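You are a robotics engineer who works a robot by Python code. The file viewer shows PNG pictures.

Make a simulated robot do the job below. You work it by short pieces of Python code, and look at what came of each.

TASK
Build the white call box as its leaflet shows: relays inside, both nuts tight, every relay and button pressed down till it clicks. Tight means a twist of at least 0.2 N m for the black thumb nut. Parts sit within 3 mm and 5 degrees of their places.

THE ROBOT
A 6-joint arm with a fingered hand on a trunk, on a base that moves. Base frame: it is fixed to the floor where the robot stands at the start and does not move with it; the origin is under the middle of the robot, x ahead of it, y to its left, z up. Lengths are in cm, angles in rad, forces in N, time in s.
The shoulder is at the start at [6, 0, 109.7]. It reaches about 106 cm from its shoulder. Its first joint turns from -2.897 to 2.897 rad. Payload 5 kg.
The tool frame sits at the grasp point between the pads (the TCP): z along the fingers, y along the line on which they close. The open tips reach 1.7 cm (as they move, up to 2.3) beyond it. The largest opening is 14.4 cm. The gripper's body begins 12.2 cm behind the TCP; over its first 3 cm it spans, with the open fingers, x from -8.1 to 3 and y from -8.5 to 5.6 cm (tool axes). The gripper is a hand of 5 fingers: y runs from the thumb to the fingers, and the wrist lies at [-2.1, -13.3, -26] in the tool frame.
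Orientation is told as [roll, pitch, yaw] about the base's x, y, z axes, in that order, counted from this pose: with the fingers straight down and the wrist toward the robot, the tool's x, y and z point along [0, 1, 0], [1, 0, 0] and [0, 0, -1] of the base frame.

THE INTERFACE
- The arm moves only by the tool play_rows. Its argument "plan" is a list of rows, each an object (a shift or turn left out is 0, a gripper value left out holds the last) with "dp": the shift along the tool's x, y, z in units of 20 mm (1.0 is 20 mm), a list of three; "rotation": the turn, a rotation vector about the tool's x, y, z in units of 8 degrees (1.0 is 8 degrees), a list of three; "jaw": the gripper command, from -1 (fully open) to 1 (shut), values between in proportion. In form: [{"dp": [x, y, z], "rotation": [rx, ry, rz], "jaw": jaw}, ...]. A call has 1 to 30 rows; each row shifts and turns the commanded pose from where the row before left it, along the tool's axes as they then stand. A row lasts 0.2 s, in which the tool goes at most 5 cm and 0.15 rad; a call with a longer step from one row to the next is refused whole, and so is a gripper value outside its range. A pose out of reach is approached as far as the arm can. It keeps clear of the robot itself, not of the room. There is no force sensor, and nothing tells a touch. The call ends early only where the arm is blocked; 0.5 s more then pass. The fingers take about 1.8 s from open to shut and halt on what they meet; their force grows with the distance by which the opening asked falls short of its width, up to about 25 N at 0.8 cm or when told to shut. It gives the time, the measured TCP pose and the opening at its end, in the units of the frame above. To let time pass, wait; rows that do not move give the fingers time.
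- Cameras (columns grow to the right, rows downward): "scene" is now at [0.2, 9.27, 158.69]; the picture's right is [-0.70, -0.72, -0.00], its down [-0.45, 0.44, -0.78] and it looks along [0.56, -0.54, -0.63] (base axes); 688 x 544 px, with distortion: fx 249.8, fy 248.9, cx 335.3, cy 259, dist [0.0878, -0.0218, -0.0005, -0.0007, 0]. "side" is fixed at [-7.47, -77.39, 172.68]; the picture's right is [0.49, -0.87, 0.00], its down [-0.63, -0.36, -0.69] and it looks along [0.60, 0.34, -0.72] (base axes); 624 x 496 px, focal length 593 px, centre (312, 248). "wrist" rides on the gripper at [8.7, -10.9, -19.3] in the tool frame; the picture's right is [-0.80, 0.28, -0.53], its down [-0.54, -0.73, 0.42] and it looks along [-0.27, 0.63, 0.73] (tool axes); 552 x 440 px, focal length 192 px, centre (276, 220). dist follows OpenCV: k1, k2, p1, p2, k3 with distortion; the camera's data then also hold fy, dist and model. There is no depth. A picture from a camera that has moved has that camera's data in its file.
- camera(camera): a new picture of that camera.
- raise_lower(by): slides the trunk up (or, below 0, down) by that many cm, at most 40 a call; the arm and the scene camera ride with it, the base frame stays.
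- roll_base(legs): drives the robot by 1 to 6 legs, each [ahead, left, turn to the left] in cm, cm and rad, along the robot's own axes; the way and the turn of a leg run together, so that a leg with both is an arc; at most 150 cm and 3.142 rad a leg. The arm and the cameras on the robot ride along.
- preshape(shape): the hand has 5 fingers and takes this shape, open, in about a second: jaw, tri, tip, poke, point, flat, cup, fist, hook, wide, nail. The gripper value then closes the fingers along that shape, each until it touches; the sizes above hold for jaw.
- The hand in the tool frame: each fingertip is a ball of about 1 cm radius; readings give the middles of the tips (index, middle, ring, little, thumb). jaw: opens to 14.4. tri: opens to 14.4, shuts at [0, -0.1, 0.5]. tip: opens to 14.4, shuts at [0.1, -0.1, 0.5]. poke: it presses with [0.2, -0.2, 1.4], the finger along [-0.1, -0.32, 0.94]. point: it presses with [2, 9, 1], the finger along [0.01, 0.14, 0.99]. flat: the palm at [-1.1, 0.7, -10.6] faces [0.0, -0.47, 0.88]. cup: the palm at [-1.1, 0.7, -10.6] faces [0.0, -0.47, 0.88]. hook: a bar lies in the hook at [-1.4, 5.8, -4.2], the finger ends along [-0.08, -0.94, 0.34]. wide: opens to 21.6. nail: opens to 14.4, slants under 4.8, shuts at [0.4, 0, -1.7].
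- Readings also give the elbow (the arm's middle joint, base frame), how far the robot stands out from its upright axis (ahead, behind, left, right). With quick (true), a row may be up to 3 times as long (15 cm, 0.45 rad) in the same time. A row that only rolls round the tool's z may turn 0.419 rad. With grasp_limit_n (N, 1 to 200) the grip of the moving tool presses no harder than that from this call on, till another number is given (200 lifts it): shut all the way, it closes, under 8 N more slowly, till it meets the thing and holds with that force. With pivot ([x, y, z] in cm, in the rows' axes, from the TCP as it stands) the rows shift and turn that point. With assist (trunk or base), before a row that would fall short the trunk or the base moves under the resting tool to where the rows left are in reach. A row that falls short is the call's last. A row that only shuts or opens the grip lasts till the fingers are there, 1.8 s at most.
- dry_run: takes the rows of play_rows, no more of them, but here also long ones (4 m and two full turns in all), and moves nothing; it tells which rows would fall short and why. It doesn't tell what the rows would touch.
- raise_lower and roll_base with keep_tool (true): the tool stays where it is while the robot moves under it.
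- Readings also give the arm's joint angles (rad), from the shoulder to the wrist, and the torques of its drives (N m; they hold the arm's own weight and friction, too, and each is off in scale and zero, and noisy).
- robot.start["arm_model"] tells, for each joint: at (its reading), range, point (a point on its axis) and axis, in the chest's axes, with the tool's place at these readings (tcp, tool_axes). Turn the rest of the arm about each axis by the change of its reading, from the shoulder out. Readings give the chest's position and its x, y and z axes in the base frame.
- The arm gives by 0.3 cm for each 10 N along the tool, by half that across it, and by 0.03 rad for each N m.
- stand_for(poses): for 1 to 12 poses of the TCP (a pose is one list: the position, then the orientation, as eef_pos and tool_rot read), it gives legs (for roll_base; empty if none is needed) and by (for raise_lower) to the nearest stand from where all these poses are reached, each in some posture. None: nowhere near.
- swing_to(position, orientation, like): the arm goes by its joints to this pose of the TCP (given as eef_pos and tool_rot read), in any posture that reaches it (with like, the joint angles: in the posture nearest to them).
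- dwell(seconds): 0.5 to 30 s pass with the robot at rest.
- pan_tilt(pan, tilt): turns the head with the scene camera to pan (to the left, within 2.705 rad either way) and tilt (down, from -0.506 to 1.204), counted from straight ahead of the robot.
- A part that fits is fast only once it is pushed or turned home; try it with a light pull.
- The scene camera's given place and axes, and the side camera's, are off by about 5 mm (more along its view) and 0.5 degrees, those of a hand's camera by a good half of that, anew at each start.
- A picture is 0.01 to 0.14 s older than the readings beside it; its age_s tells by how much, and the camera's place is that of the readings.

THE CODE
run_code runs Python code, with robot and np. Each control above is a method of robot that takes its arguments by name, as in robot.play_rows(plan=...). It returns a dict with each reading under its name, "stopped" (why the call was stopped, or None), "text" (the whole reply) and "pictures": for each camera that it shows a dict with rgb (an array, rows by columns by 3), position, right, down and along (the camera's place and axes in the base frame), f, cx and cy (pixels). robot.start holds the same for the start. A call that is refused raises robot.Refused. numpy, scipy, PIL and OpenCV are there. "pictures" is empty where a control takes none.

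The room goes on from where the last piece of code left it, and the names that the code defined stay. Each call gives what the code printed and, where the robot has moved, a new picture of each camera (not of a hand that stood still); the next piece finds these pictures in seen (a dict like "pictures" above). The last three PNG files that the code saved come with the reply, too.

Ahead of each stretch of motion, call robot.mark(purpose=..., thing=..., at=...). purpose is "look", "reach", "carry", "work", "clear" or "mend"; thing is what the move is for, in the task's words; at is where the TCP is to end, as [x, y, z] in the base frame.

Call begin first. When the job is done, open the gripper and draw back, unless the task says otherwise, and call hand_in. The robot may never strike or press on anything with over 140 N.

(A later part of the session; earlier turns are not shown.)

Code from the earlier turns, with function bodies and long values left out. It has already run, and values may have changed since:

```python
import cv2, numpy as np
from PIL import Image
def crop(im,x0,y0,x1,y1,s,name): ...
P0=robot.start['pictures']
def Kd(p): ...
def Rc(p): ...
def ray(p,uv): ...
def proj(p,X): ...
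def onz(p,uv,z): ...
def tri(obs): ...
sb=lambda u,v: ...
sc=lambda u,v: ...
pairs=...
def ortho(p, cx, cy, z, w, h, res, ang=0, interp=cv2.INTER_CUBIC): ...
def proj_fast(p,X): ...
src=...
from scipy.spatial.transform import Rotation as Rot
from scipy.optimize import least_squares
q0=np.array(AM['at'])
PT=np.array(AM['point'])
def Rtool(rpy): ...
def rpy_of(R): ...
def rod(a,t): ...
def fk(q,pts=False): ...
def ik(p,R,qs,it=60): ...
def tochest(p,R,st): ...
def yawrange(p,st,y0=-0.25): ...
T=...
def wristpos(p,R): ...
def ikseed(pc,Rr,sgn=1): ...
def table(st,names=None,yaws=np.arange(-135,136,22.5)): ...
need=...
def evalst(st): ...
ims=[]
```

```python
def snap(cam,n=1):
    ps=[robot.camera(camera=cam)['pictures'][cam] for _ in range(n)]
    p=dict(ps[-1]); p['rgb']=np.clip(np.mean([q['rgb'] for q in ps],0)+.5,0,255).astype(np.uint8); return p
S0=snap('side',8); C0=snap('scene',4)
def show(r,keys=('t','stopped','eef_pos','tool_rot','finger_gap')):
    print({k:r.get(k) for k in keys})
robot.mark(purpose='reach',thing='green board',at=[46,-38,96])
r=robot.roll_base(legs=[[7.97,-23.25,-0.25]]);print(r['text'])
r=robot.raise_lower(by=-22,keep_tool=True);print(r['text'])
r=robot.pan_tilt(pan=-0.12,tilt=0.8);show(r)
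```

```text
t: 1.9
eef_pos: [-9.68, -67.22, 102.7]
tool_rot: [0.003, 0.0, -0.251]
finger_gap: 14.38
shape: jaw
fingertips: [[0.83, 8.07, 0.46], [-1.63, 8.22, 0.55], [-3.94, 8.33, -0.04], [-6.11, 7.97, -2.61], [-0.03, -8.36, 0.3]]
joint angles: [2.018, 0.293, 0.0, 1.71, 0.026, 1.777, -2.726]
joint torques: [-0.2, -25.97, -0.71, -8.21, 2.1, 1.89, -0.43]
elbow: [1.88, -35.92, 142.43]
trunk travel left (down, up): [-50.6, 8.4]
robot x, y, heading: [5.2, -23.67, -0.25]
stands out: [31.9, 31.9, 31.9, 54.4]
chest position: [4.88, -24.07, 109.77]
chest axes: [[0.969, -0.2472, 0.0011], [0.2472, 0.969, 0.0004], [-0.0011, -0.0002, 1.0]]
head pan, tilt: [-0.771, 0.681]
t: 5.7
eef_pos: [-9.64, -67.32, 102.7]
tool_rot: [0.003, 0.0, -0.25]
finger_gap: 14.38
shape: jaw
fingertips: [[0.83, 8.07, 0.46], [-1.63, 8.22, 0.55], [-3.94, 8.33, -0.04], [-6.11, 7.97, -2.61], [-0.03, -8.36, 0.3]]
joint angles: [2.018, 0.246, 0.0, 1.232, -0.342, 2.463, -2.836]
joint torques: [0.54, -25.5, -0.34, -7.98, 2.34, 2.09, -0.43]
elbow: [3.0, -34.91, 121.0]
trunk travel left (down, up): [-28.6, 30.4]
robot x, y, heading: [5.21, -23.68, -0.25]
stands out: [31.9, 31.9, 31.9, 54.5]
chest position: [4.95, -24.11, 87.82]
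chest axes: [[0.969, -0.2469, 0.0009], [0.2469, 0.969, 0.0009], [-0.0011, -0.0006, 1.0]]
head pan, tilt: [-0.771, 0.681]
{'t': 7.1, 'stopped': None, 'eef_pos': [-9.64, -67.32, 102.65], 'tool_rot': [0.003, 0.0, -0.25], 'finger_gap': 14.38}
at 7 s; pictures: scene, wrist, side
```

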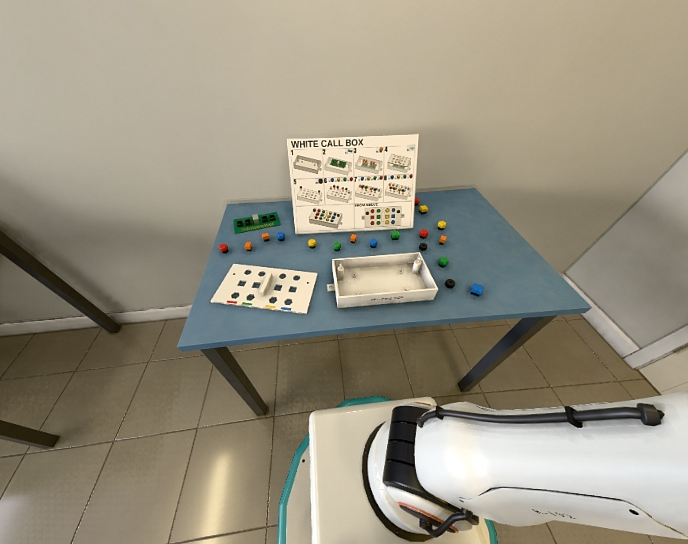

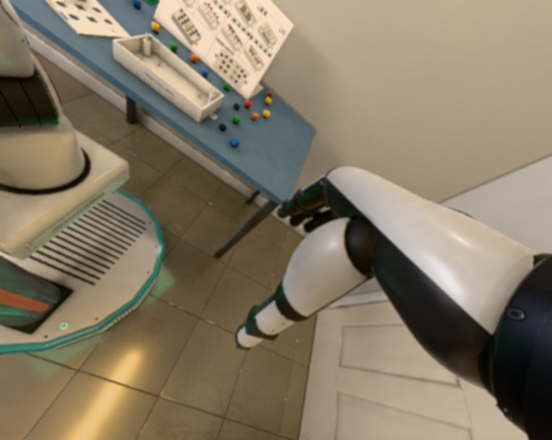

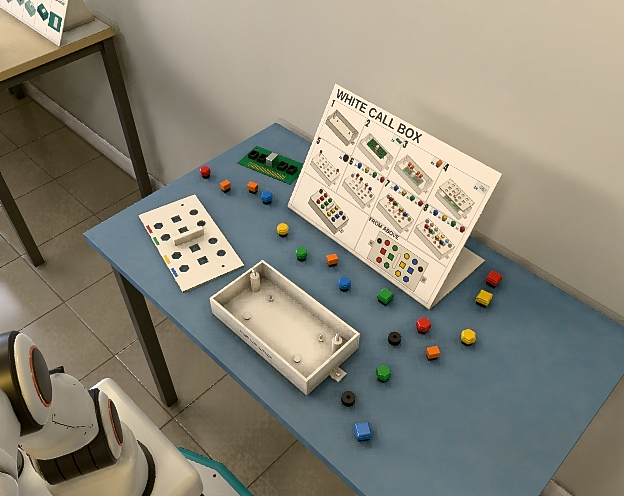

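```python
C1=snap('scene',4)
LOG=[];PICS={}
class St: pass
S=St(); S.p=np.array(r['eef_pos']); S.R=Rtool(r['tool_rot']); S.jaw=-1; S.r=r
def rec(r,tag=''):
    S.r=r
    dp=np.array(r['eef_pos'])-S.p; dr=Rot.from_matrix(Rtool(r['tool_rot'])@S.R.T).as_rotvec()
    LOG.append(dict(tag=tag,p=S.p.copy(),R=S.R.copy(),r={k:v for k,v in r.items() if k!='pictures'}))
    print(tag,'t',r['t'],'stop',r['stopped'],'pos',r['eef_pos'],'rot',r['tool_rot'],'gap',r['finger_gap'],'| meas-cmd',dp.round(2),dr.round(3))
def mkrows(poses,p=None,R=None):
    p=S.p if p is None else p; R=S.R if R is None else R; rows=[]
    for (pn,Rn,j) in poses:
        row={'dp':[float(x) for x in R.T@(pn-p)/2],'rotation':[float(x) for x in Rot.from_matrix(R.T@Rn).as_rotvec()/np.radians(8)]}
        if j is not None: row['jaw']=float(j)
        rows.append(row);p,R=pn,Rn
    return rows
def plan(wps,v=4.0,w=0.13,blend=4.0,jaw=None,vend=None,acc=1.5):
    # wps: list of (pos, yaw or R); smooth path with rounded corners and eased speed
    Ps=[S.p.copy()];Rs=[S.R.copy()]
    for p,o in wps:
        Ps.append(np.array(p,float)); Rs.append(Rs[-1] if o is None else (Rtool([0,0,o]) if np.isscalar(o) else o))
    L=[max(np.linalg.norm(Ps[i+1]-Ps[i]),np.linalg.norm(Rot.from_matrix(Rs[i].T@Rs[i+1]).as_rotvec())*v/w,1e-6) for i in range(len(Ps)-1)]
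    cs=np.r_[0,np.cumsum(L)]
    def lin(s):
        i=min(max(np.searchsorted(cs,s)-1,0),len(L)-1);f=np.clip((s-cs[i])/L[i],0,1)
        return Ps[i]+f*(Ps[i+1]-Ps[i]),Rs[i]@Rot.from_rotvec(f*Rot.from_matrix(Rs[i].T@Rs[i+1]).as_rotvec()).as_matrix()
    def at(s):
        for i in range(1,len(L)):
            b=min(blend,L[i-1]*.5,L[i]*.5)
            if abs(s-cs[i])<b:
                f=(s-cs[i]+b)/(2*b);a,Ra=lin(cs[i]-b+f*b);c,Rc_=lin(cs[i]+f*b)
                return a+f*(c-a),Ra@Rot.from_rotvec(f*Rot.from_matrix(Ra.T@Rc_).as_rotvec()).as_matrix()
        return lin(s)
    tot=cs[-1];n=1
    while True:
        k=np.arange(n);sp=np.minimum(v,np.minimum(acc*(k+.7),acc*.7*(n-k-.4)))
        if sp.sum()>=tot: break
        n+=1
    ss=np.cumsum(sp)*tot/sp.sum()
    out=[]
    for i,s in enumerate(ss):
        p,R=at(s); j=None if jaw is None else S.jaw+(jaw-S.jaw)*min(1,(i+1)/max(1,n*.7))
        out.append((p,R,j))
    out[-1]=(Ps[-1],Rs[-1],out[-1][2])
    return out
def run(poses,tag='',**kw):
    for i in range(0,len(poses),30):
        ch=poses[i:i+30]
        r=robot.play_rows(plan=mkrows(ch),**kw)
        S.p,S.R=ch[-1][0].copy(),ch[-1][1].copy()
        js=[c[2] for c in ch if c[2] is not None]
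        if js: S.jaw=js[-1]
        rec(r,tag)
        if r['stopped']: print(r['text']); break
    return r
def go(wps,tag='',limit=None,**kw):
    return run(plan(wps,**kw),tag,**({} if limit is None else {'grasp_limit_n':limit}))
def dry(wps,**kw):
    ps=plan(wps,**kw); print(len(ps),robot.dry_run(plan=mkrows(ps[:30]))['text'])
def look(tag,n=3,cams=('wrist',)):
    for c in cams:
        p=snap(c,n); p['cmd']=(S.p.copy(),S.R.copy()); p['meas']=(np.array(S.r['eef_pos']),Rtool(S.r['tool_rot'])); p['tips']=np.array(S.r['fingertips']); PICS[tag+('' if c=='wrist' else '_'+c)]=p
    return PICS.get(tag)
r=robot.preshape(shape='tip');rec(r);print(r['fingertips'])
dry([((22,-64,98),-0.25),((44,-54,91),-0.25)],jaw=0.1)
```

```text
t 8.0 stop None pos [-9.65, -67.32, 102.67] rot [0.003, 0.0, -0.251] gap 14.02 | meas-cmd [-0.01  0.    0.02] [-0.     0.    -0.001]
[[0.06, 7.65, 0.58], [-1.26, -0.55, -6.01], [-3.73, -1.11, -7.54], [-5.2, -1.25, -7.93], [-0.03, -8.36, 0.3]]
18 every row is in reach
fingertips at the last pose, as now bent (base frame): [[51.4, -55.8, 90.5], [43.2, -55.2, 97.1], [42.0, -57.3, 98.6], [41.5, -58.7, 99.1], [36.0, -52.0, 90.8]]
at 8 s; pictures: scene, wrist, side
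```

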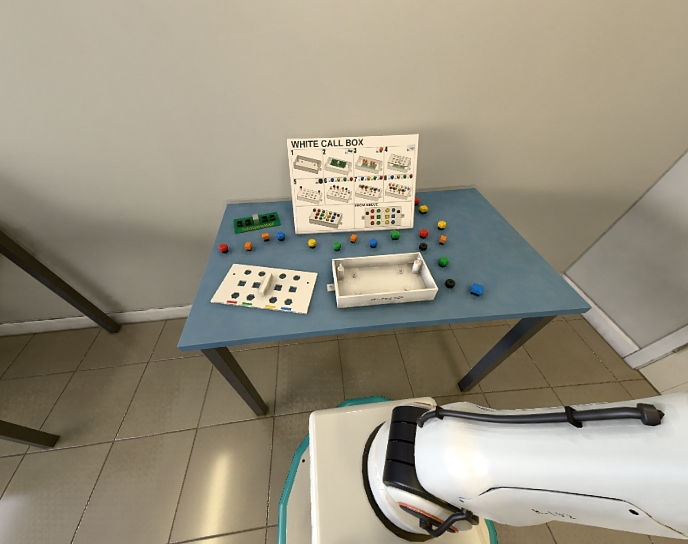

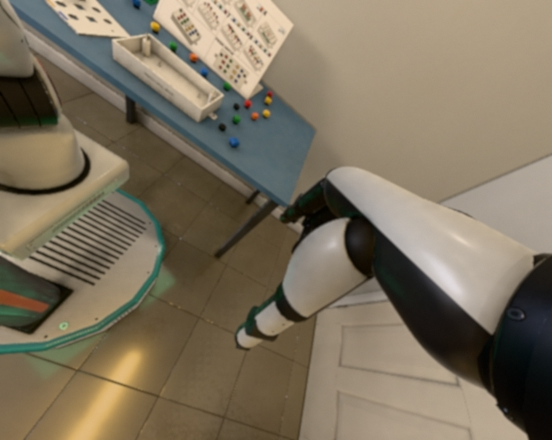

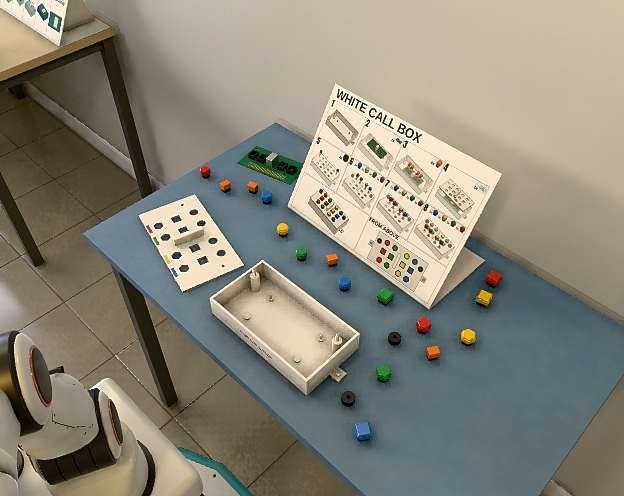

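```python
robot.mark(purpose='reach',thing='green board',at=[50,-50,90])
r=go([((24,-62,98),-0.25),((50,-50,90),-0.25)],jaw=0.2,tag='way1');print(r['text'])
p=look('w1',4,('wrist','side'))
crop(p['rgb'],0,0,552,440,2.5,'a.png')
```

```text
way1 t 12.3 stop None pos [50.2, -49.97, 90.13] rot [0.0, 0.003, -0.249] gap 5.77 | meas-cmd [0.2  0.03 0.13] [0.001 0.003 0.001]
t: 12.3
eef_pos: [50.2, -49.97, 90.13]
tool_rot: [0.0, 0.003, -0.249]
finger_gap: 5.77
shape: tip
fingertips: [[-0.06, 3.96, 0.62], [-1.19, -0.51, -6.74], [-3.5, -1.03, -7.81], [-5.21, -1.22, -8.81], [-0.06, -3.99, 0.38]]
joint angles: [0.483, -0.279, 0.0, 2.107, 0.176, 0.897, -0.937]
joint torques: [0.63, -16.18, -0.01, -10.6, 1.08, -0.86, -0.54]
elbow: [6.27, -21.46, 122.87]
joints allow a turn about the tool's z of: [3.316, -1.571]
trunk travel left (down, up): [-28.6, 30.4]
robot x, y, heading: [5.21, -23.68, -0.25]
stands out: [57.3, 31.9, 31.9, 31.9]
chest position: [5.02, -24.14, 87.74]
chest axes: [[0.9691, -0.2468, -0.0003], [0.2468, 0.9691, -0.0001], [0.0003, 0.0, 1.0]]
head pan, tilt: [-0.12, 0.799]
at 12 s; pictures: scene, wrist, side, a.png
```

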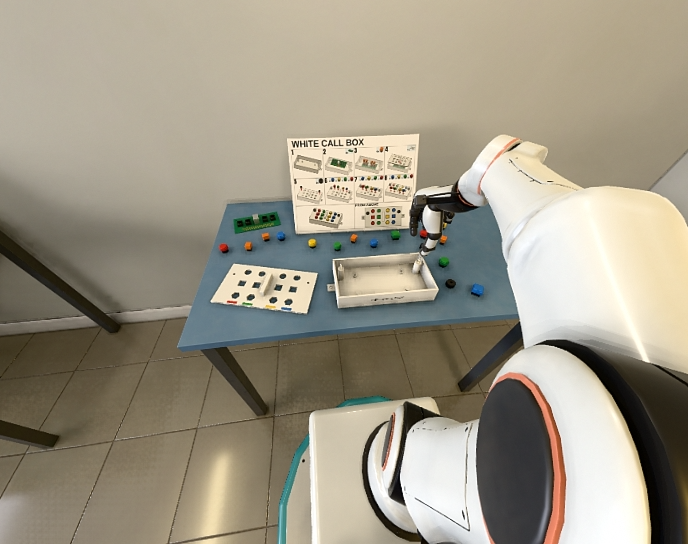

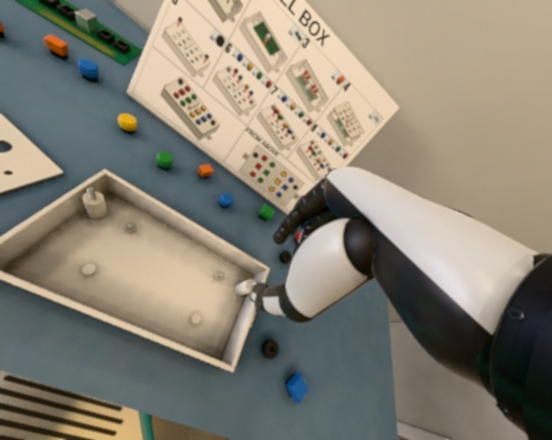

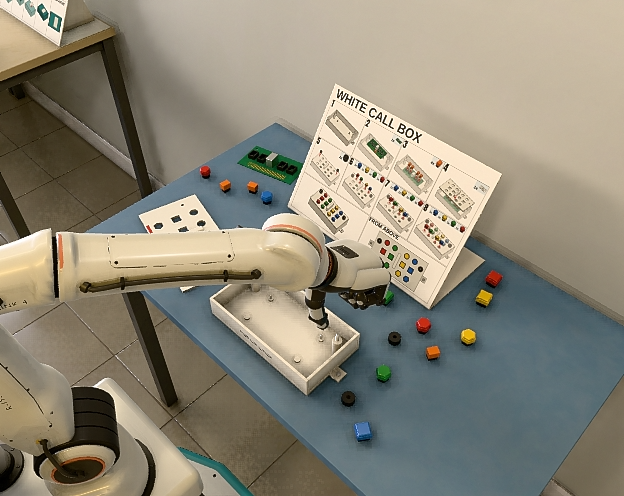

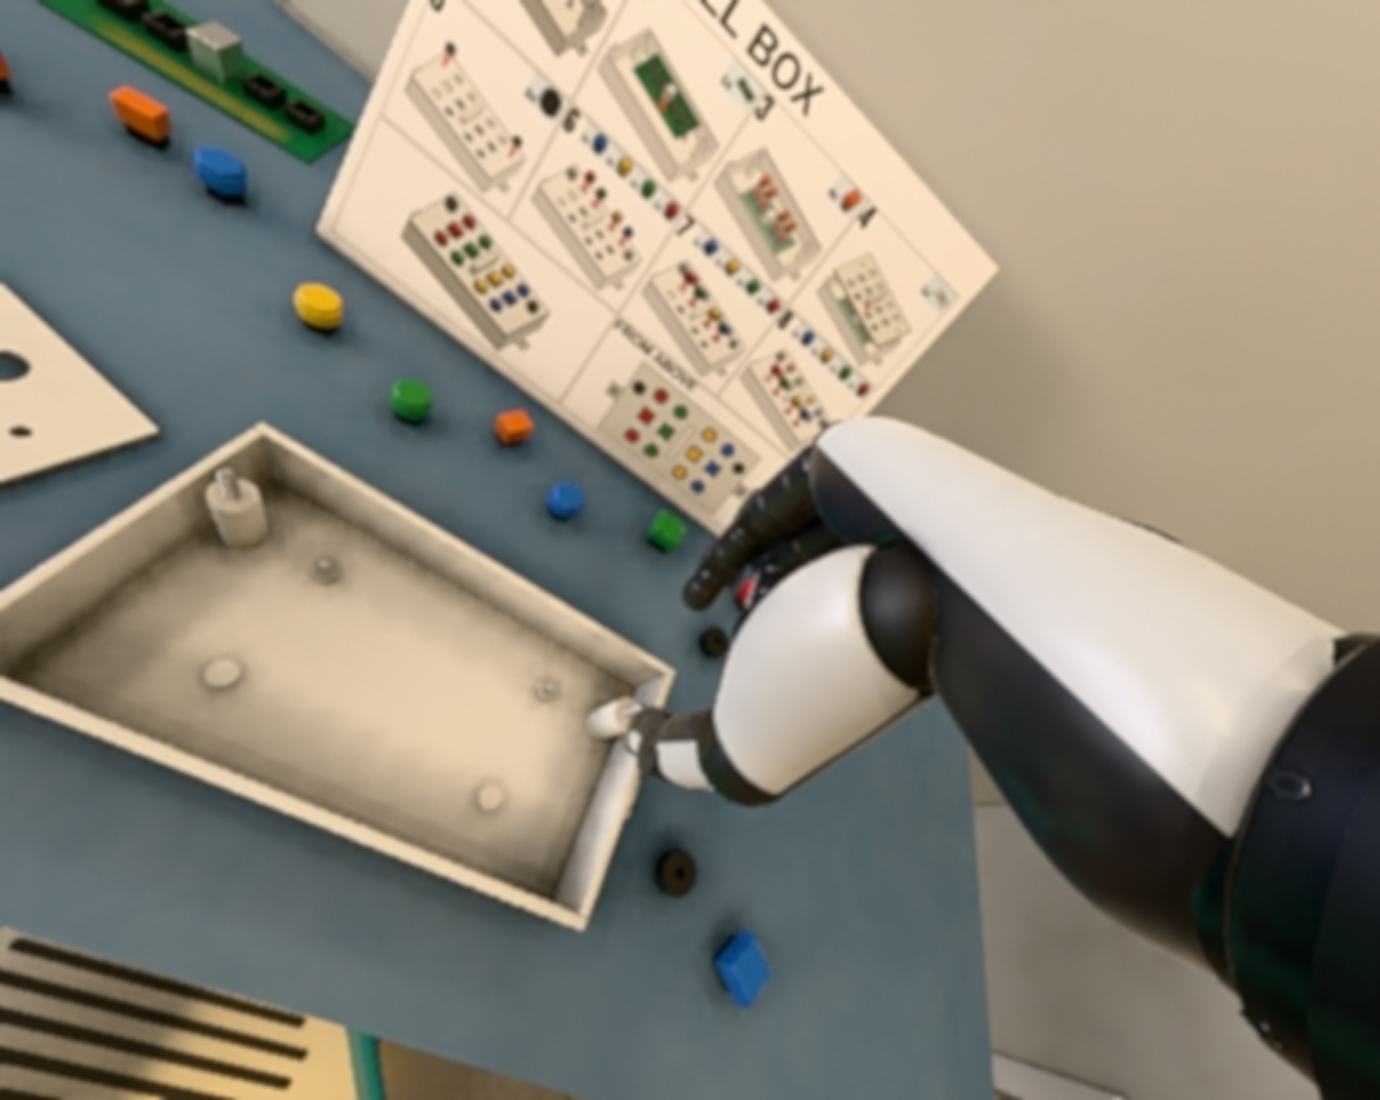

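```python
robot.mark(purpose='reach',thing='green board',at=[89,-10,88])
r=go([((59,-34,90),-0.2)],tag='way2');p=look('w2',4,('wrist','side'))
crop(p['rgb'],0,0,552,440,2.5,'a.png')
r=go([((72,-14,90),-0.1)],tag='way3');p=look('w3',4,('wrist','side'))
crop(p['rgb'],0,0,552,440,2.5,'b.png')
r=go([((89,-10,88),-0.026)],tag='way4');p=look('w4',4,('wrist','side'))
crop(p['rgb'],0,0,552,440,2.5,'c.png')
```

```text
way2 t 14.9 stop None pos [59.1, -33.99, 90.17] rot [-0.001, -0.002, -0.206] gap 5.77 | meas-cmd [0.1  0.01 0.17] [-0.001 -0.002 -0.006]
way3 t 17.8 stop None pos [72.04, -14.1, 90.22] rot [-0.001, 0.0, -0.098] gap 5.77 | meas-cmd [ 0.04 -0.1   0.22] [-0.001  0.     0.002]
way4 t 19.8 stop None pos [89.1, -10.18, 88.06] rot [-0.003, 0.002, -0.031] gap 5.77 | meas-cmd [ 0.1  -0.18  0.06] [-0.003  0.002 -0.005]
at 20 s; pictures: scene, wrist, side, a.png, b.png, c.png
```

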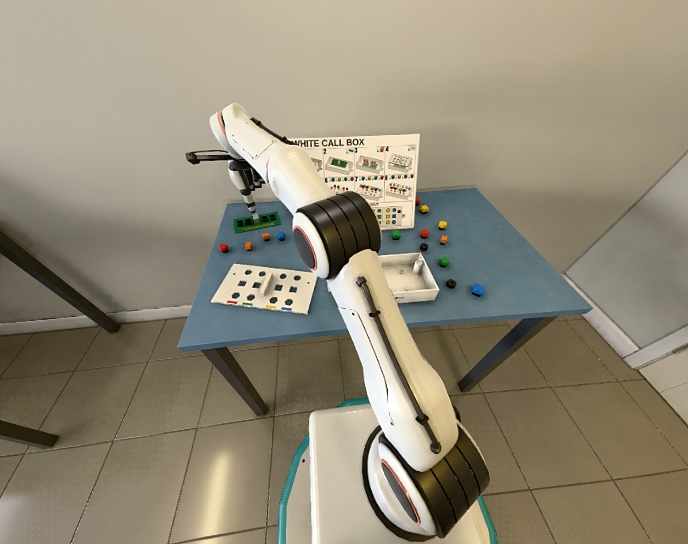

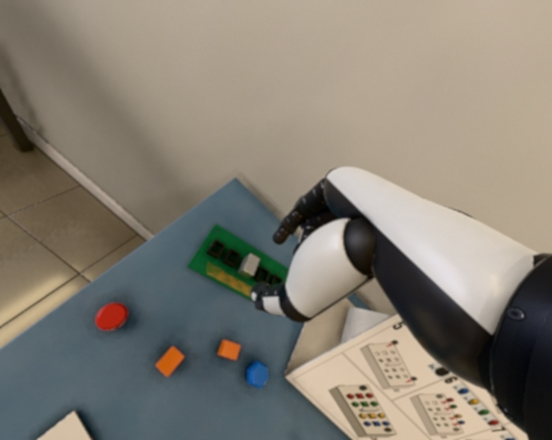

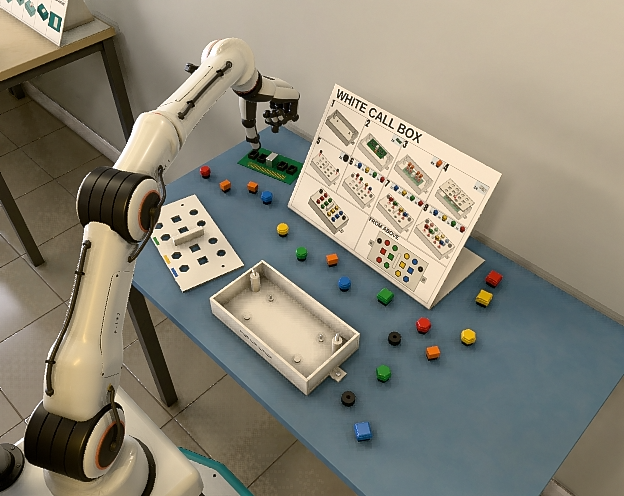

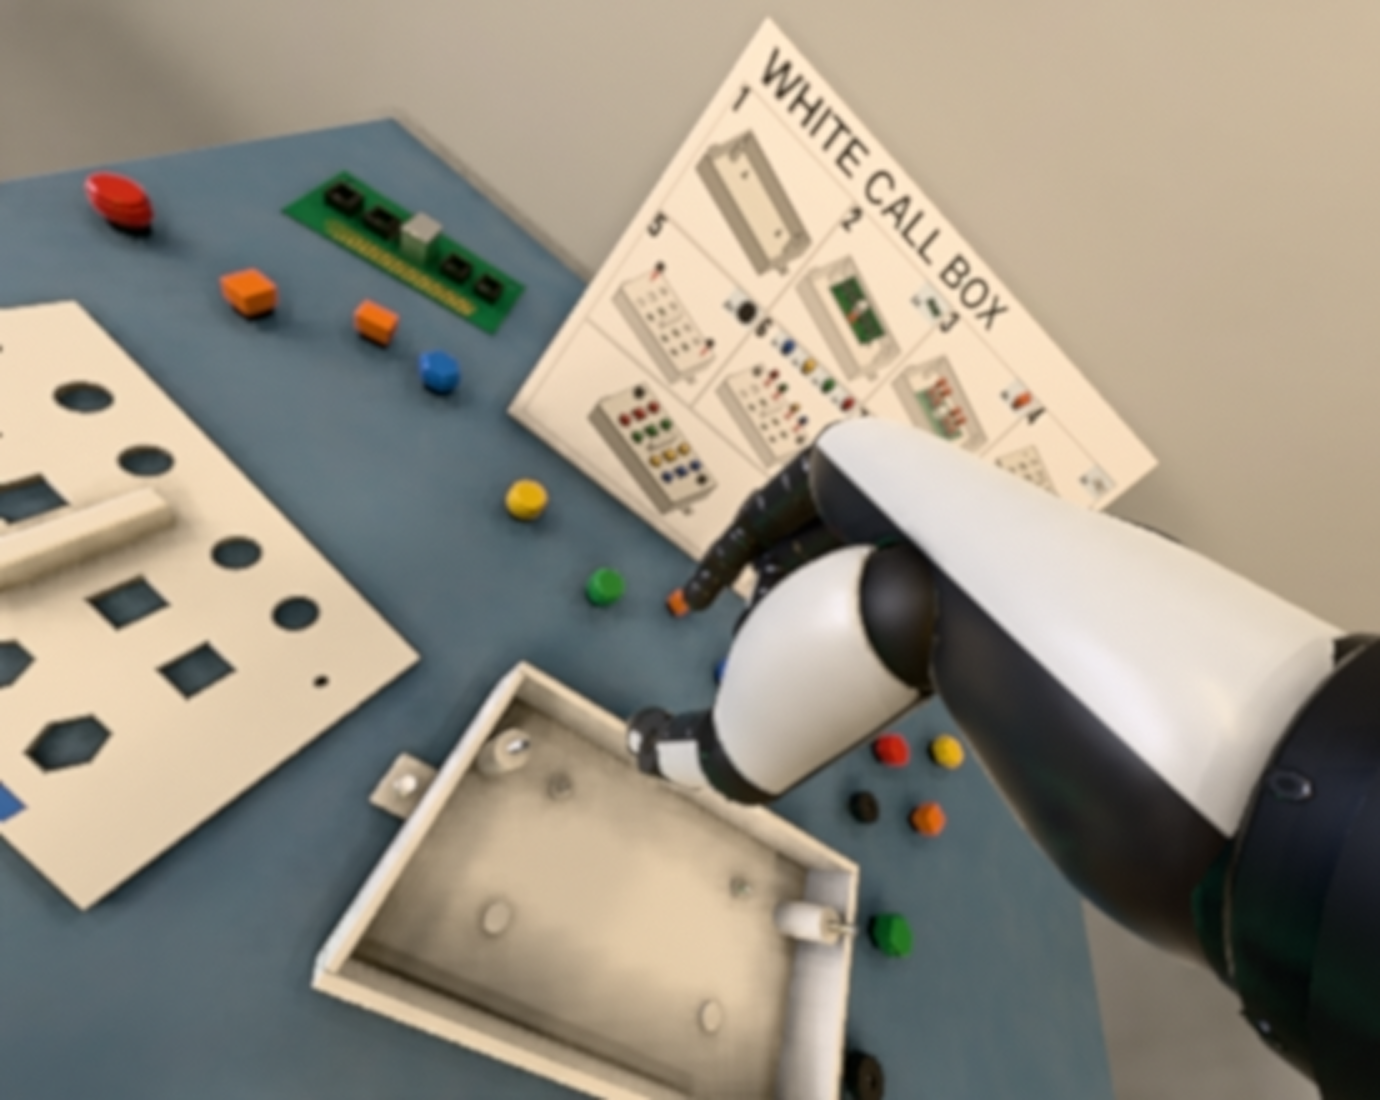

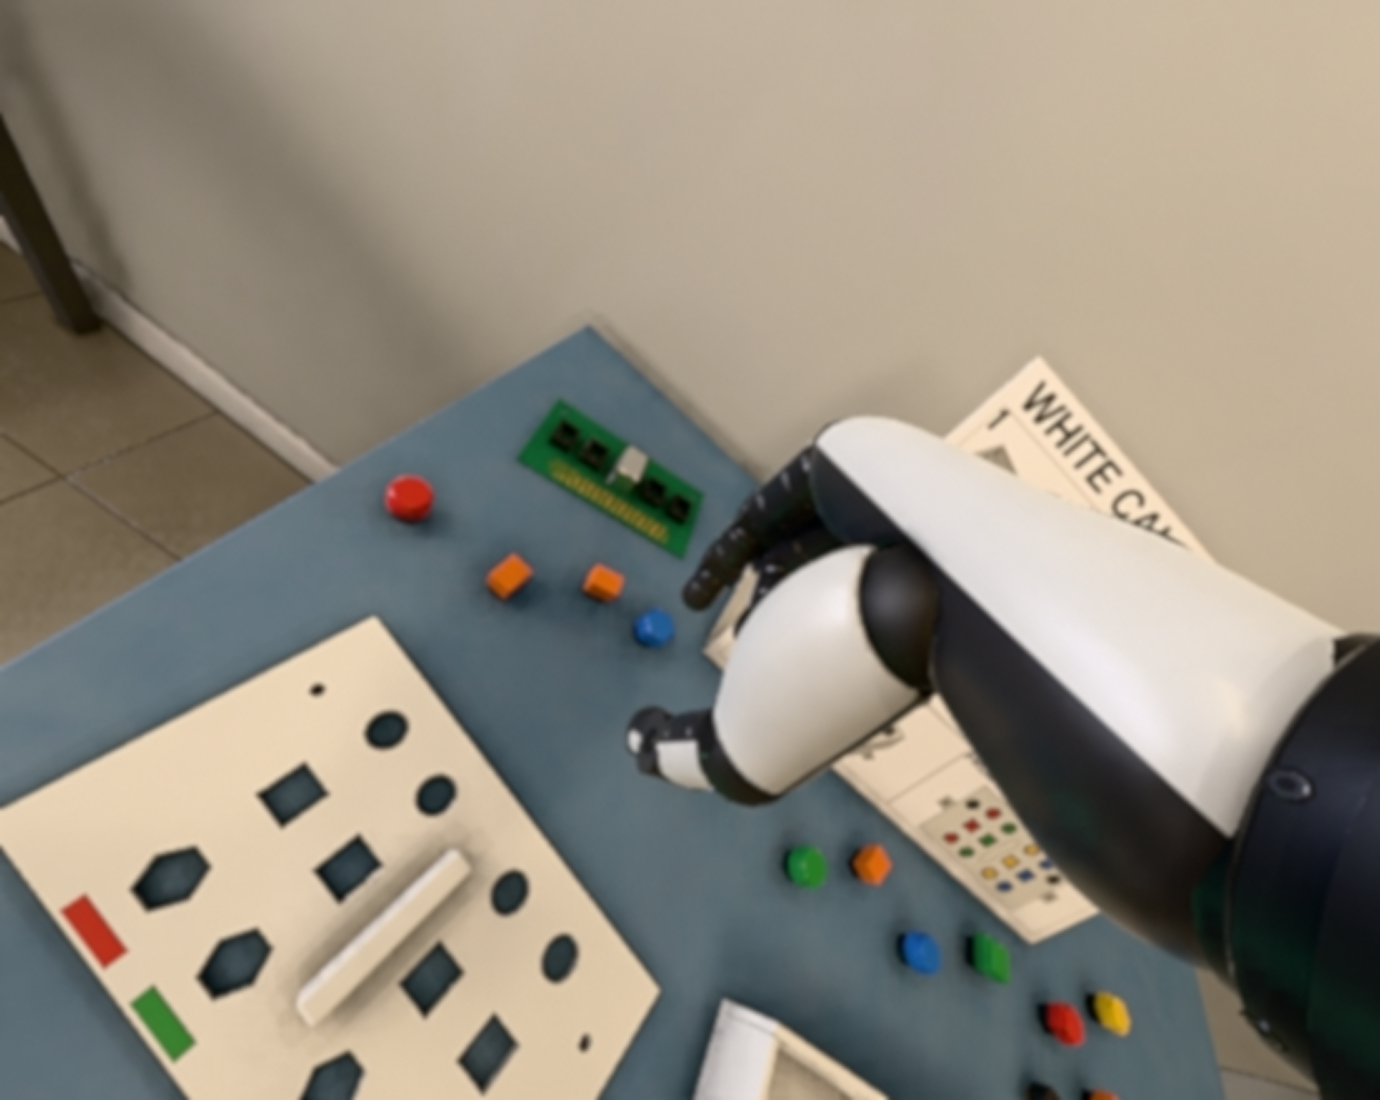

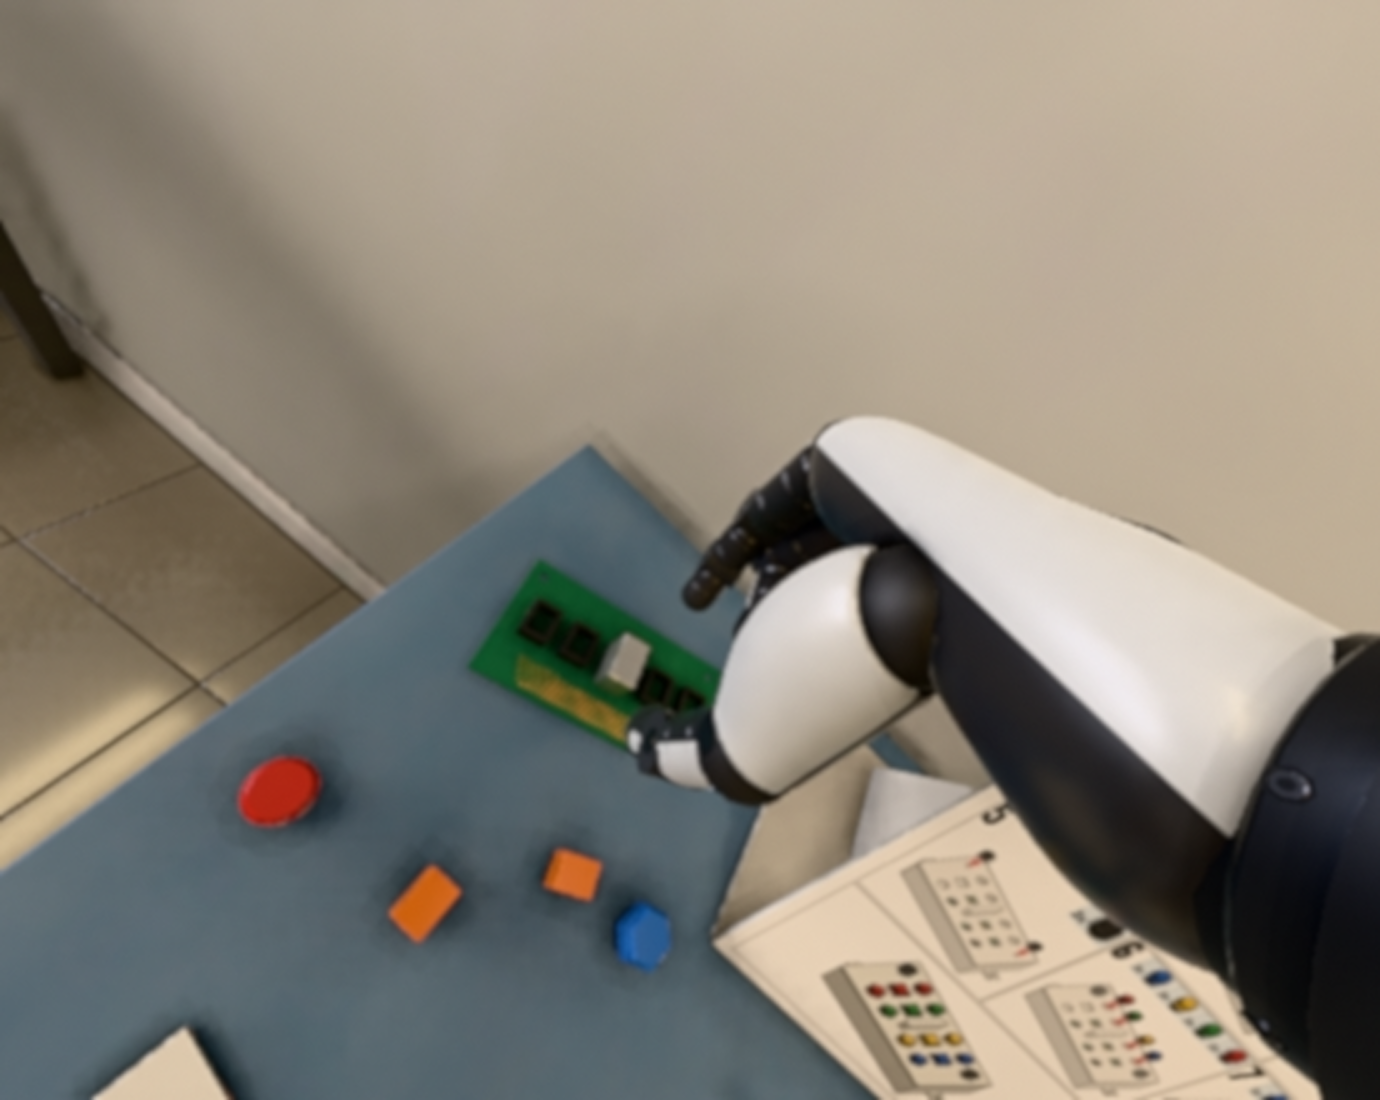

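```python
def grid(im,res,step=1.0,col=(255,0,255)):
    im=im.copy();H,W=im.shape[:2]
    for k in range(-40,41):
        x=int(round(W/2-.5+k*step*res));y=int(round(H/2-.5+k*step*res))
        for m in range(-40,41):
            yy=int(round(H/2-.5+m*step*res))
            if 0<=x<W and 0<=yy<H: cv2.circle(im,(x,yy),2 if (k%5==0 and m%5==0) else 1,col,-1)
    return im
def save(ims,name,cols=2):
    while len(ims)%cols: ims=ims+[np.zeros_like(ims[0])]
    Image.fromarray(np.vstack([np.hstack(ims[i:i+cols]) for i in range(0,len(ims),cols)])).save(name)
save([grid(ortho(p,58.9,-8.6,79.6,30,18,26,np.radians(-30)),26) for p in (PICS['w3'],PICS['w2'],S0,C1)],'a.png')
save([grid(ortho(p,48.67,-39.26,80.2,30,18,26,np.radians(-14.3)),26) for p in (PICS['w1'],PICS['w2'],S0,C1)],'b.png')
save([grid(ortho(p,90.3,-10.7,79.6,20,13,38,np.radians(-1.5)),38) for p in (PICS['w3'],PICS['w4'],S0,PICS['w2'])],'c.png')
```

```text
at 20 s; pictures: a.png, b.png, c.png
```

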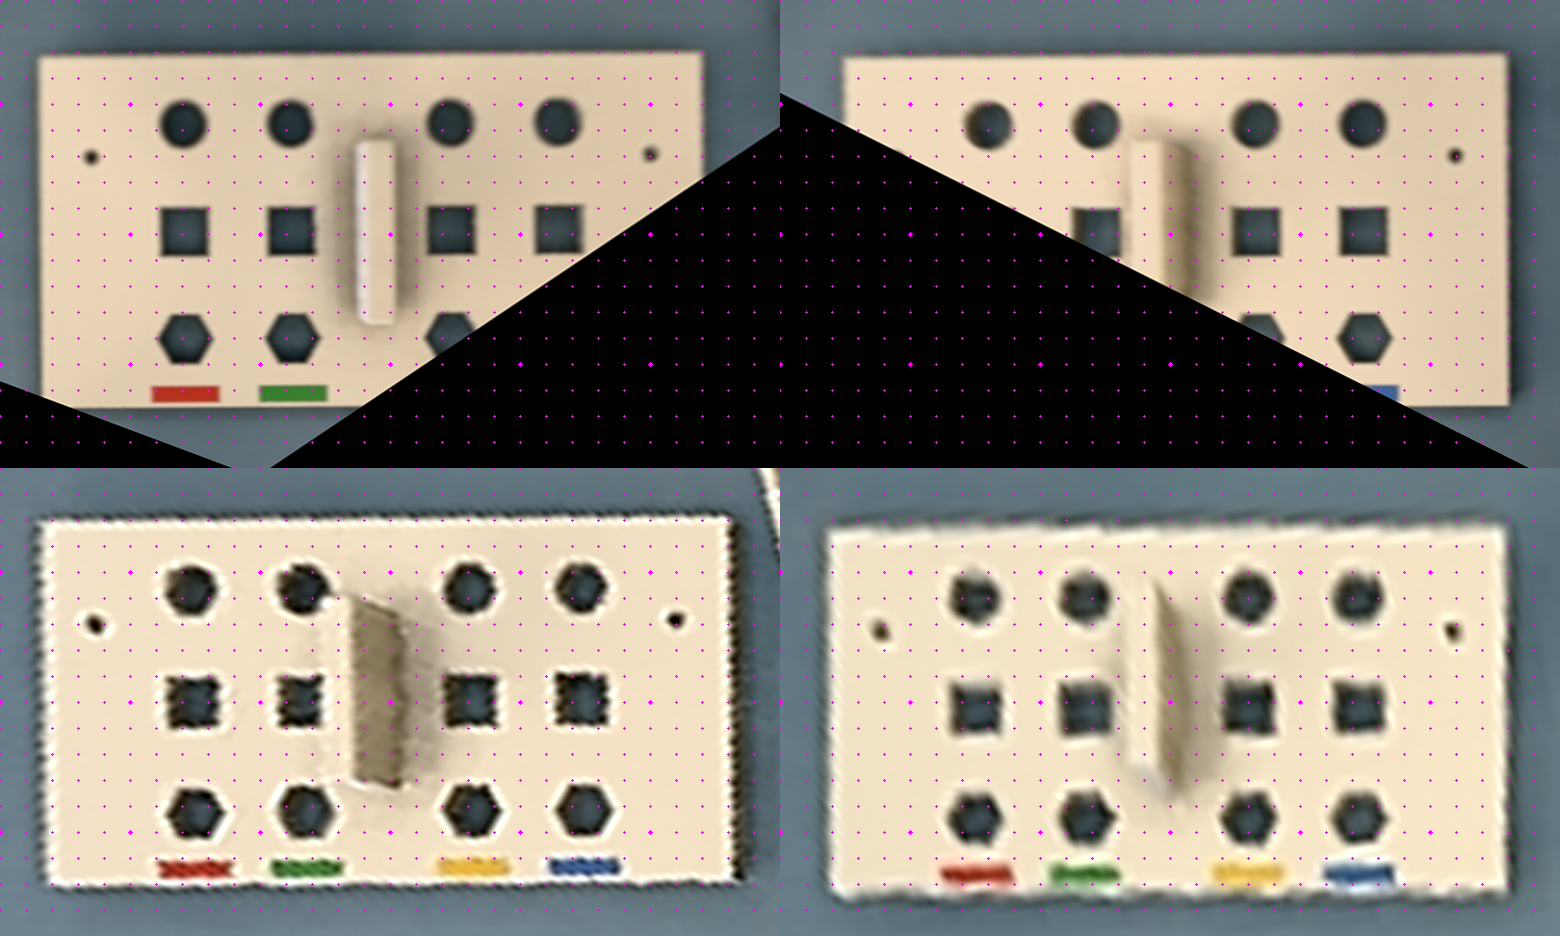

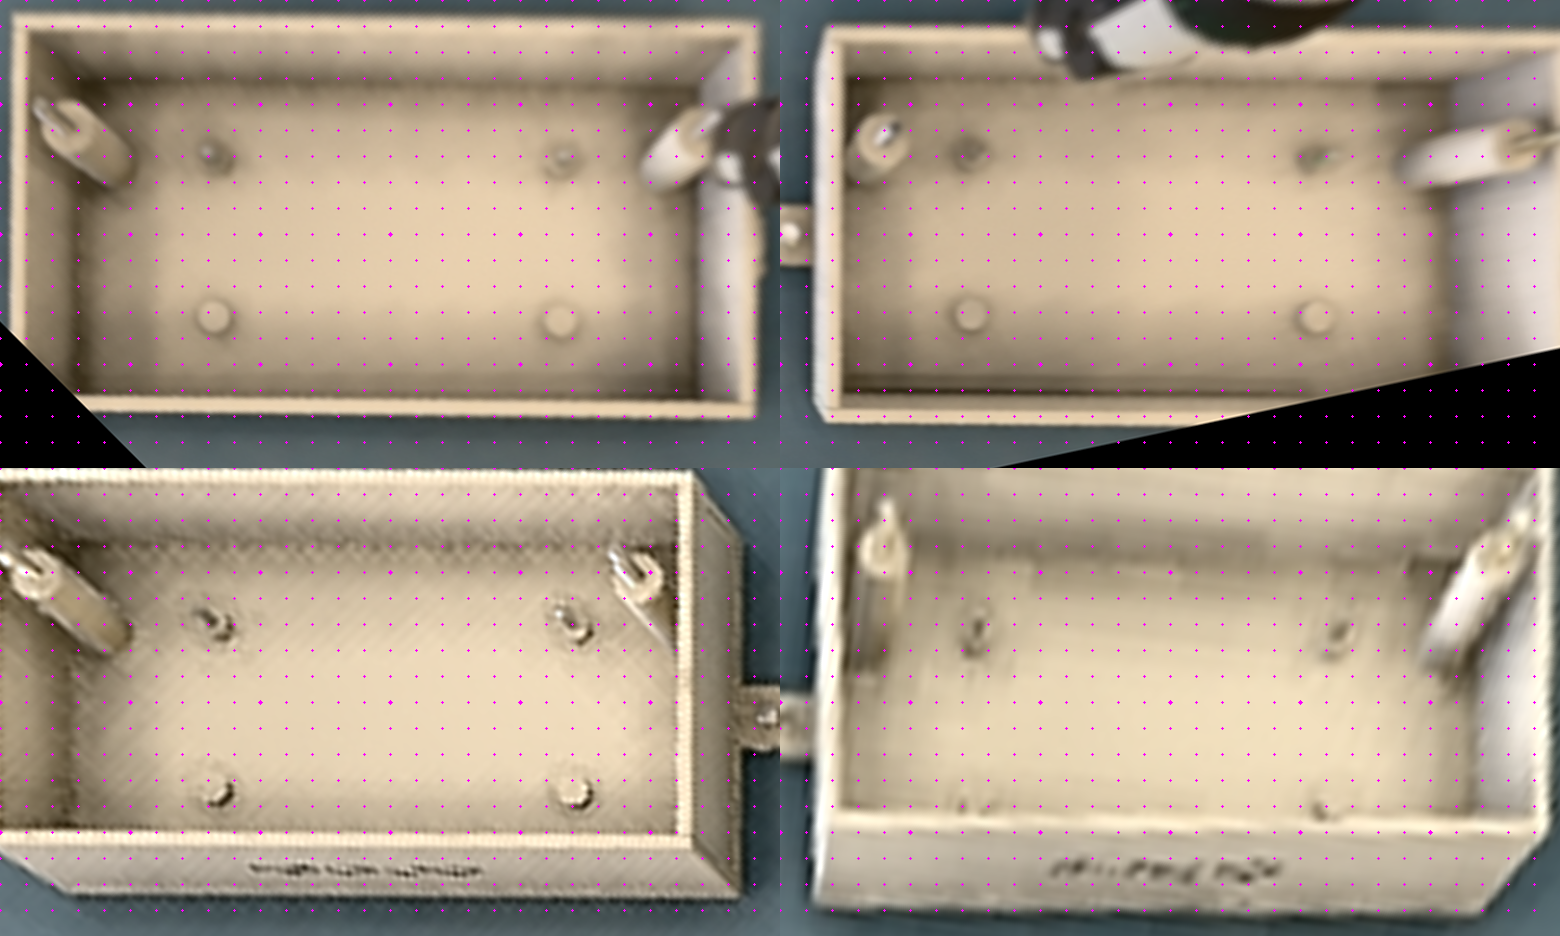

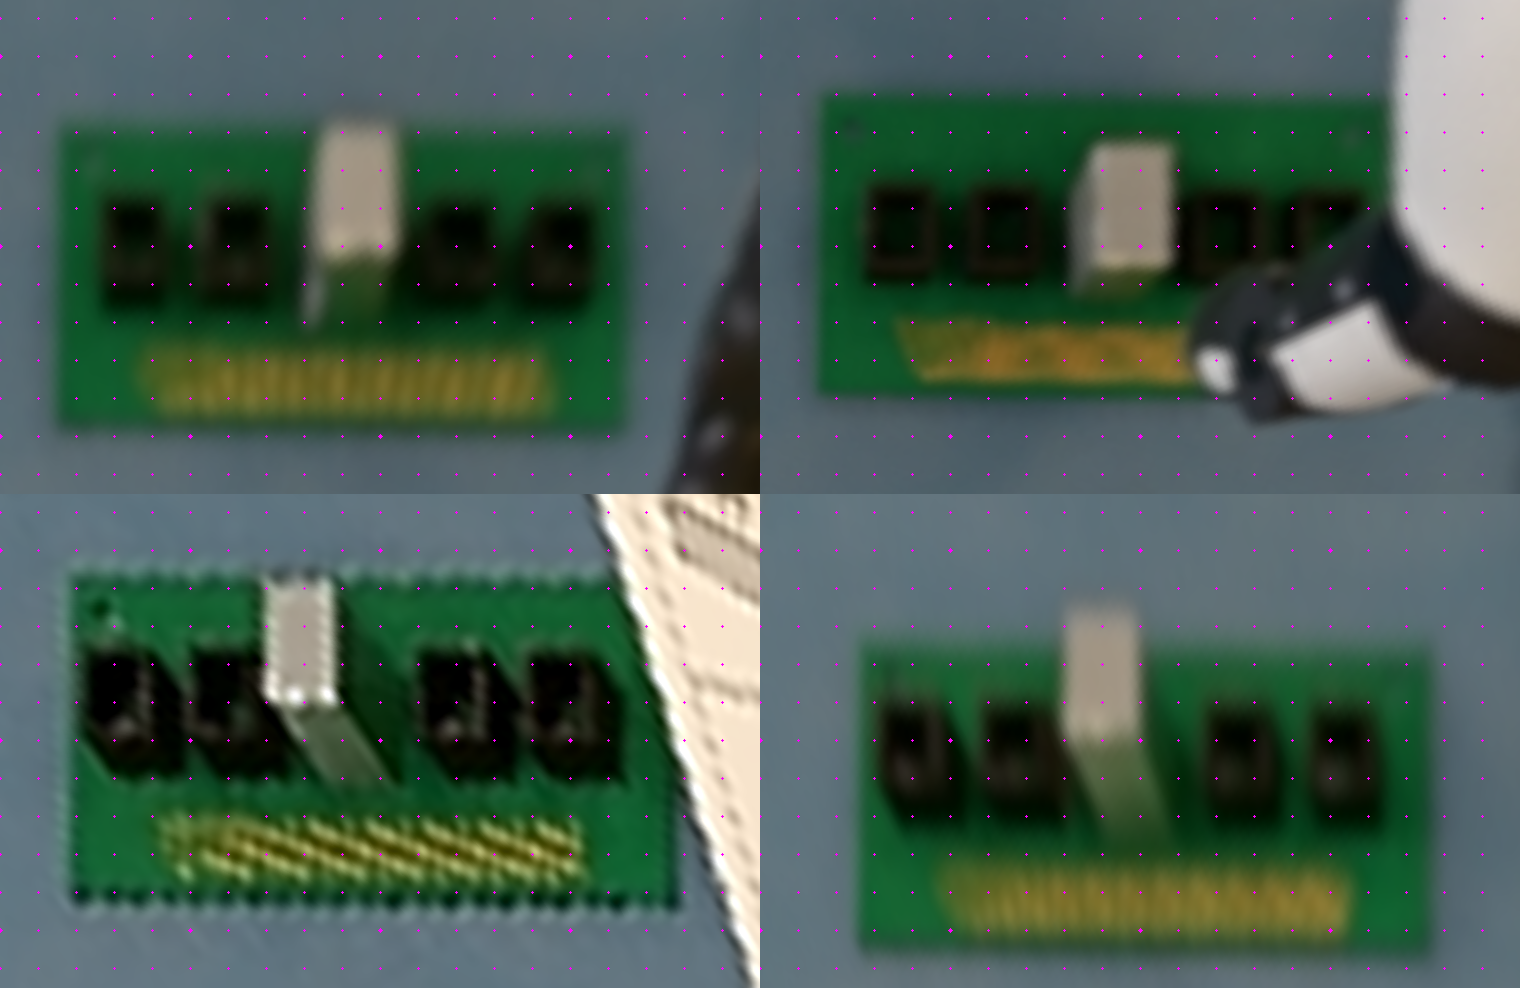

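```python
from scipy.ndimage import map_coordinates, gaussian_filter
def rv(v): return Rot.from_rotvec(v).as_matrix()
def frame(x,y,ang,z=0):
    # local u right, v away, w up
    return np.array([[np.sin(ang),np.cos(ang),0],[-np.cos(ang),np.sin(ang),0],[0,0,1.]]),np.array([x,y,z])
def tf(F,X): return np.atleast_2d(X)@F[0].T+F[1]
def itf(F,X): return (np.atleast_2d(X)-F[1])@F[0]
def adj(p,mount,dl=None):
    q=dict(p);R=Rc(p);pos=np.array(p['position'],float)
    pos=pos+R.T@mount[:3];R=rv(mount[3:6]).T@R
    if dl is not None:
        c=p['meas'][0] if 'meas' in p and p['f']<200 else pos
        D=rv(dl[3:]);pos=c+D@(pos-c)+dl[:3];R=R@D.T
    q['position']=pos;q['right'],q['down'],q['along']=R;return q
HAND=np.array([(268,232),(295,198),(322,172),(335,160),(365,162),(552,232),(552,440),(470,440),(400,370),(366,292),(335,312),(305,327),(265,320),(244,302),(245,280),(262,275),(281,275),(283,250),(272,250)],np.int32)
HM=np.zeros((440,552),np.uint8);cv2.fillPoly(HM,[HAND],1);HM=cv2.dilate(HM,np.ones((7,7),np.uint8))
# manual start points
w=lambda u,v:((u+.5)/2.5-.5,(v+.5)/2.5-.5)
man={'w1':dict(boxBL=w(262,423),boxBR=w(675,670),boxFR=w(583,930),lidBR=w(160,430),leafL=w(317,230),leafTR=w(999,268),brdFR=w(308,160)),
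'w2':dict(boxBL=w(523,662),boxBR=w(859,866),boxFL=w(313,986),lidBR=w(420,657),lidFR=w(84,909),lidBL=w(75,302),leafL=w(508,411),leafTL=w(768,16),leafTR=w(1158,462),brdFL=w(282,210),brdBL=w(345,171),brdFR=w(494,333),tabBL=w(394,118)),
'w3':dict(lidBL=w(376,616),lidBR=w(660,991),leafL=w(704,651),leafTL=w(1039,356),leafR=w(1031,943),brdFL=w(517,460),brdBL=w(560,400),brdFR=w(682,558),tabBL=w(589,325)),
'w4':dict(lidBL=w(187,1027),leafL=w(712,939),brdFL=w(470,664),brdBL=w(540,560),tabBL=w(589,446)),
'S0':{k:sb(*a) for k,(a,b) in pairs.items() if k[:3] in('box','lid','brd','lea')},'C0':{k:sc(*b) for k,(a,b) in pairs.items() if k[:3] in('box','lid','brd','lea')}}
man['S0']['leafTL']=tuple(src[0]);man['C0']['leafTL']=sc(306,154);man['C0']['tabBL']=sc(43,444);man['S0']['tabBL']=(275,123)
V={'S0':S0,'C0':C0,'C1':C1,**{k:PICS[k] for k in('w1','w2','w3','w4')}}
names=sorted({k for m in man.values() for k in m})
X0=np.array([tri([(V[v],man[v][k]) for v in man if k in man[v]])[0] for k in names])
def unpack(x):
    c={'S0':adj(S0,x[0:6]),'C0':adj(C0,x[6:12]),'C1':adj(C1,x[6:12])}
    for i,k in enumerate(('w1','w2','w3','w4')): c[k]=adj(V[k],x[12:18],x[18+6*i:24+6*i])
    return c,x[42:].reshape(-1,3)
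def res(x):
    c,X=unpack(x);o=[]
    for v in man:
        for k,uv in man[v].items(): o+=list((proj_fast(c[v],X[names.index(k)])[0]-uv)/.5)
    sg=np.r_[[.5]*3,[.009]*3,[.5]*3,[.009]*3,[.3]*3,[.005]*3,np.tile([.06]*3+[.002]*3,4)]
    return np.r_[o,x[:42]/sg]
s=least_squares(res,np.r_[np.zeros(42),X0.ravel()],loss='soft_l1');c0,X=unpack(s.x)
print(s.x[:42].reshape(-1,6),np.sqrt(np.mean(s.fun**2)))
PX=dict(zip(names,X))
for k in names: print(k,PX[k])
xinit=s.x[:42].copy()
```

```text
[[-0.207  0.067 -0.07  -0.004  0.004  0.003]
 [-0.14   0.015 -0.033 -0.003 -0.001 -0.004]
 [ 0.106 -0.043  0.108  0.001  0.002 -0.   ]
 [-0.011  0.027 -0.008  0.     0.001  0.001]
 [ 0.013 -0.039  0.002 -0.    -0.    -0.   ]
 [ 0.003 -0.061  0.012 -0.001 -0.    -0.001]
 [-0.003  0.078 -0.006  0.001 -0.    -0.   ]] 0.5015502044758312
boxBL [ 59.071 -28.348  82.38 ]
boxBR [ 52.317 -53.843  82.543]
boxFL [ 45.516 -24.794  82.541]
boxFR [ 38.817 -50.248  82.661]
brdBL [95.65  -2.654 77.976]
brdFL [87.505 -2.255 77.863]
brdFR [ 87.077 -18.099  77.792]
leafL [ 79.507 -21.916  78.115]
leafR [ 67.309 -62.413  78.219]
leafTL [ 93.921 -26.22  104.339]
leafTR [ 81.621 -66.465 104.336]
lidBL [72.075 -0.486 78.314]
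lidBR [ 58.961 -23.495  78.312]
lidFL [59.855  6.561 78.23 ]
lidFR [ 46.776 -16.536  78.475]
tabBL [107.382  -1.332  77.724]
at 20 s; pictures: none, as the robot has not moved
```

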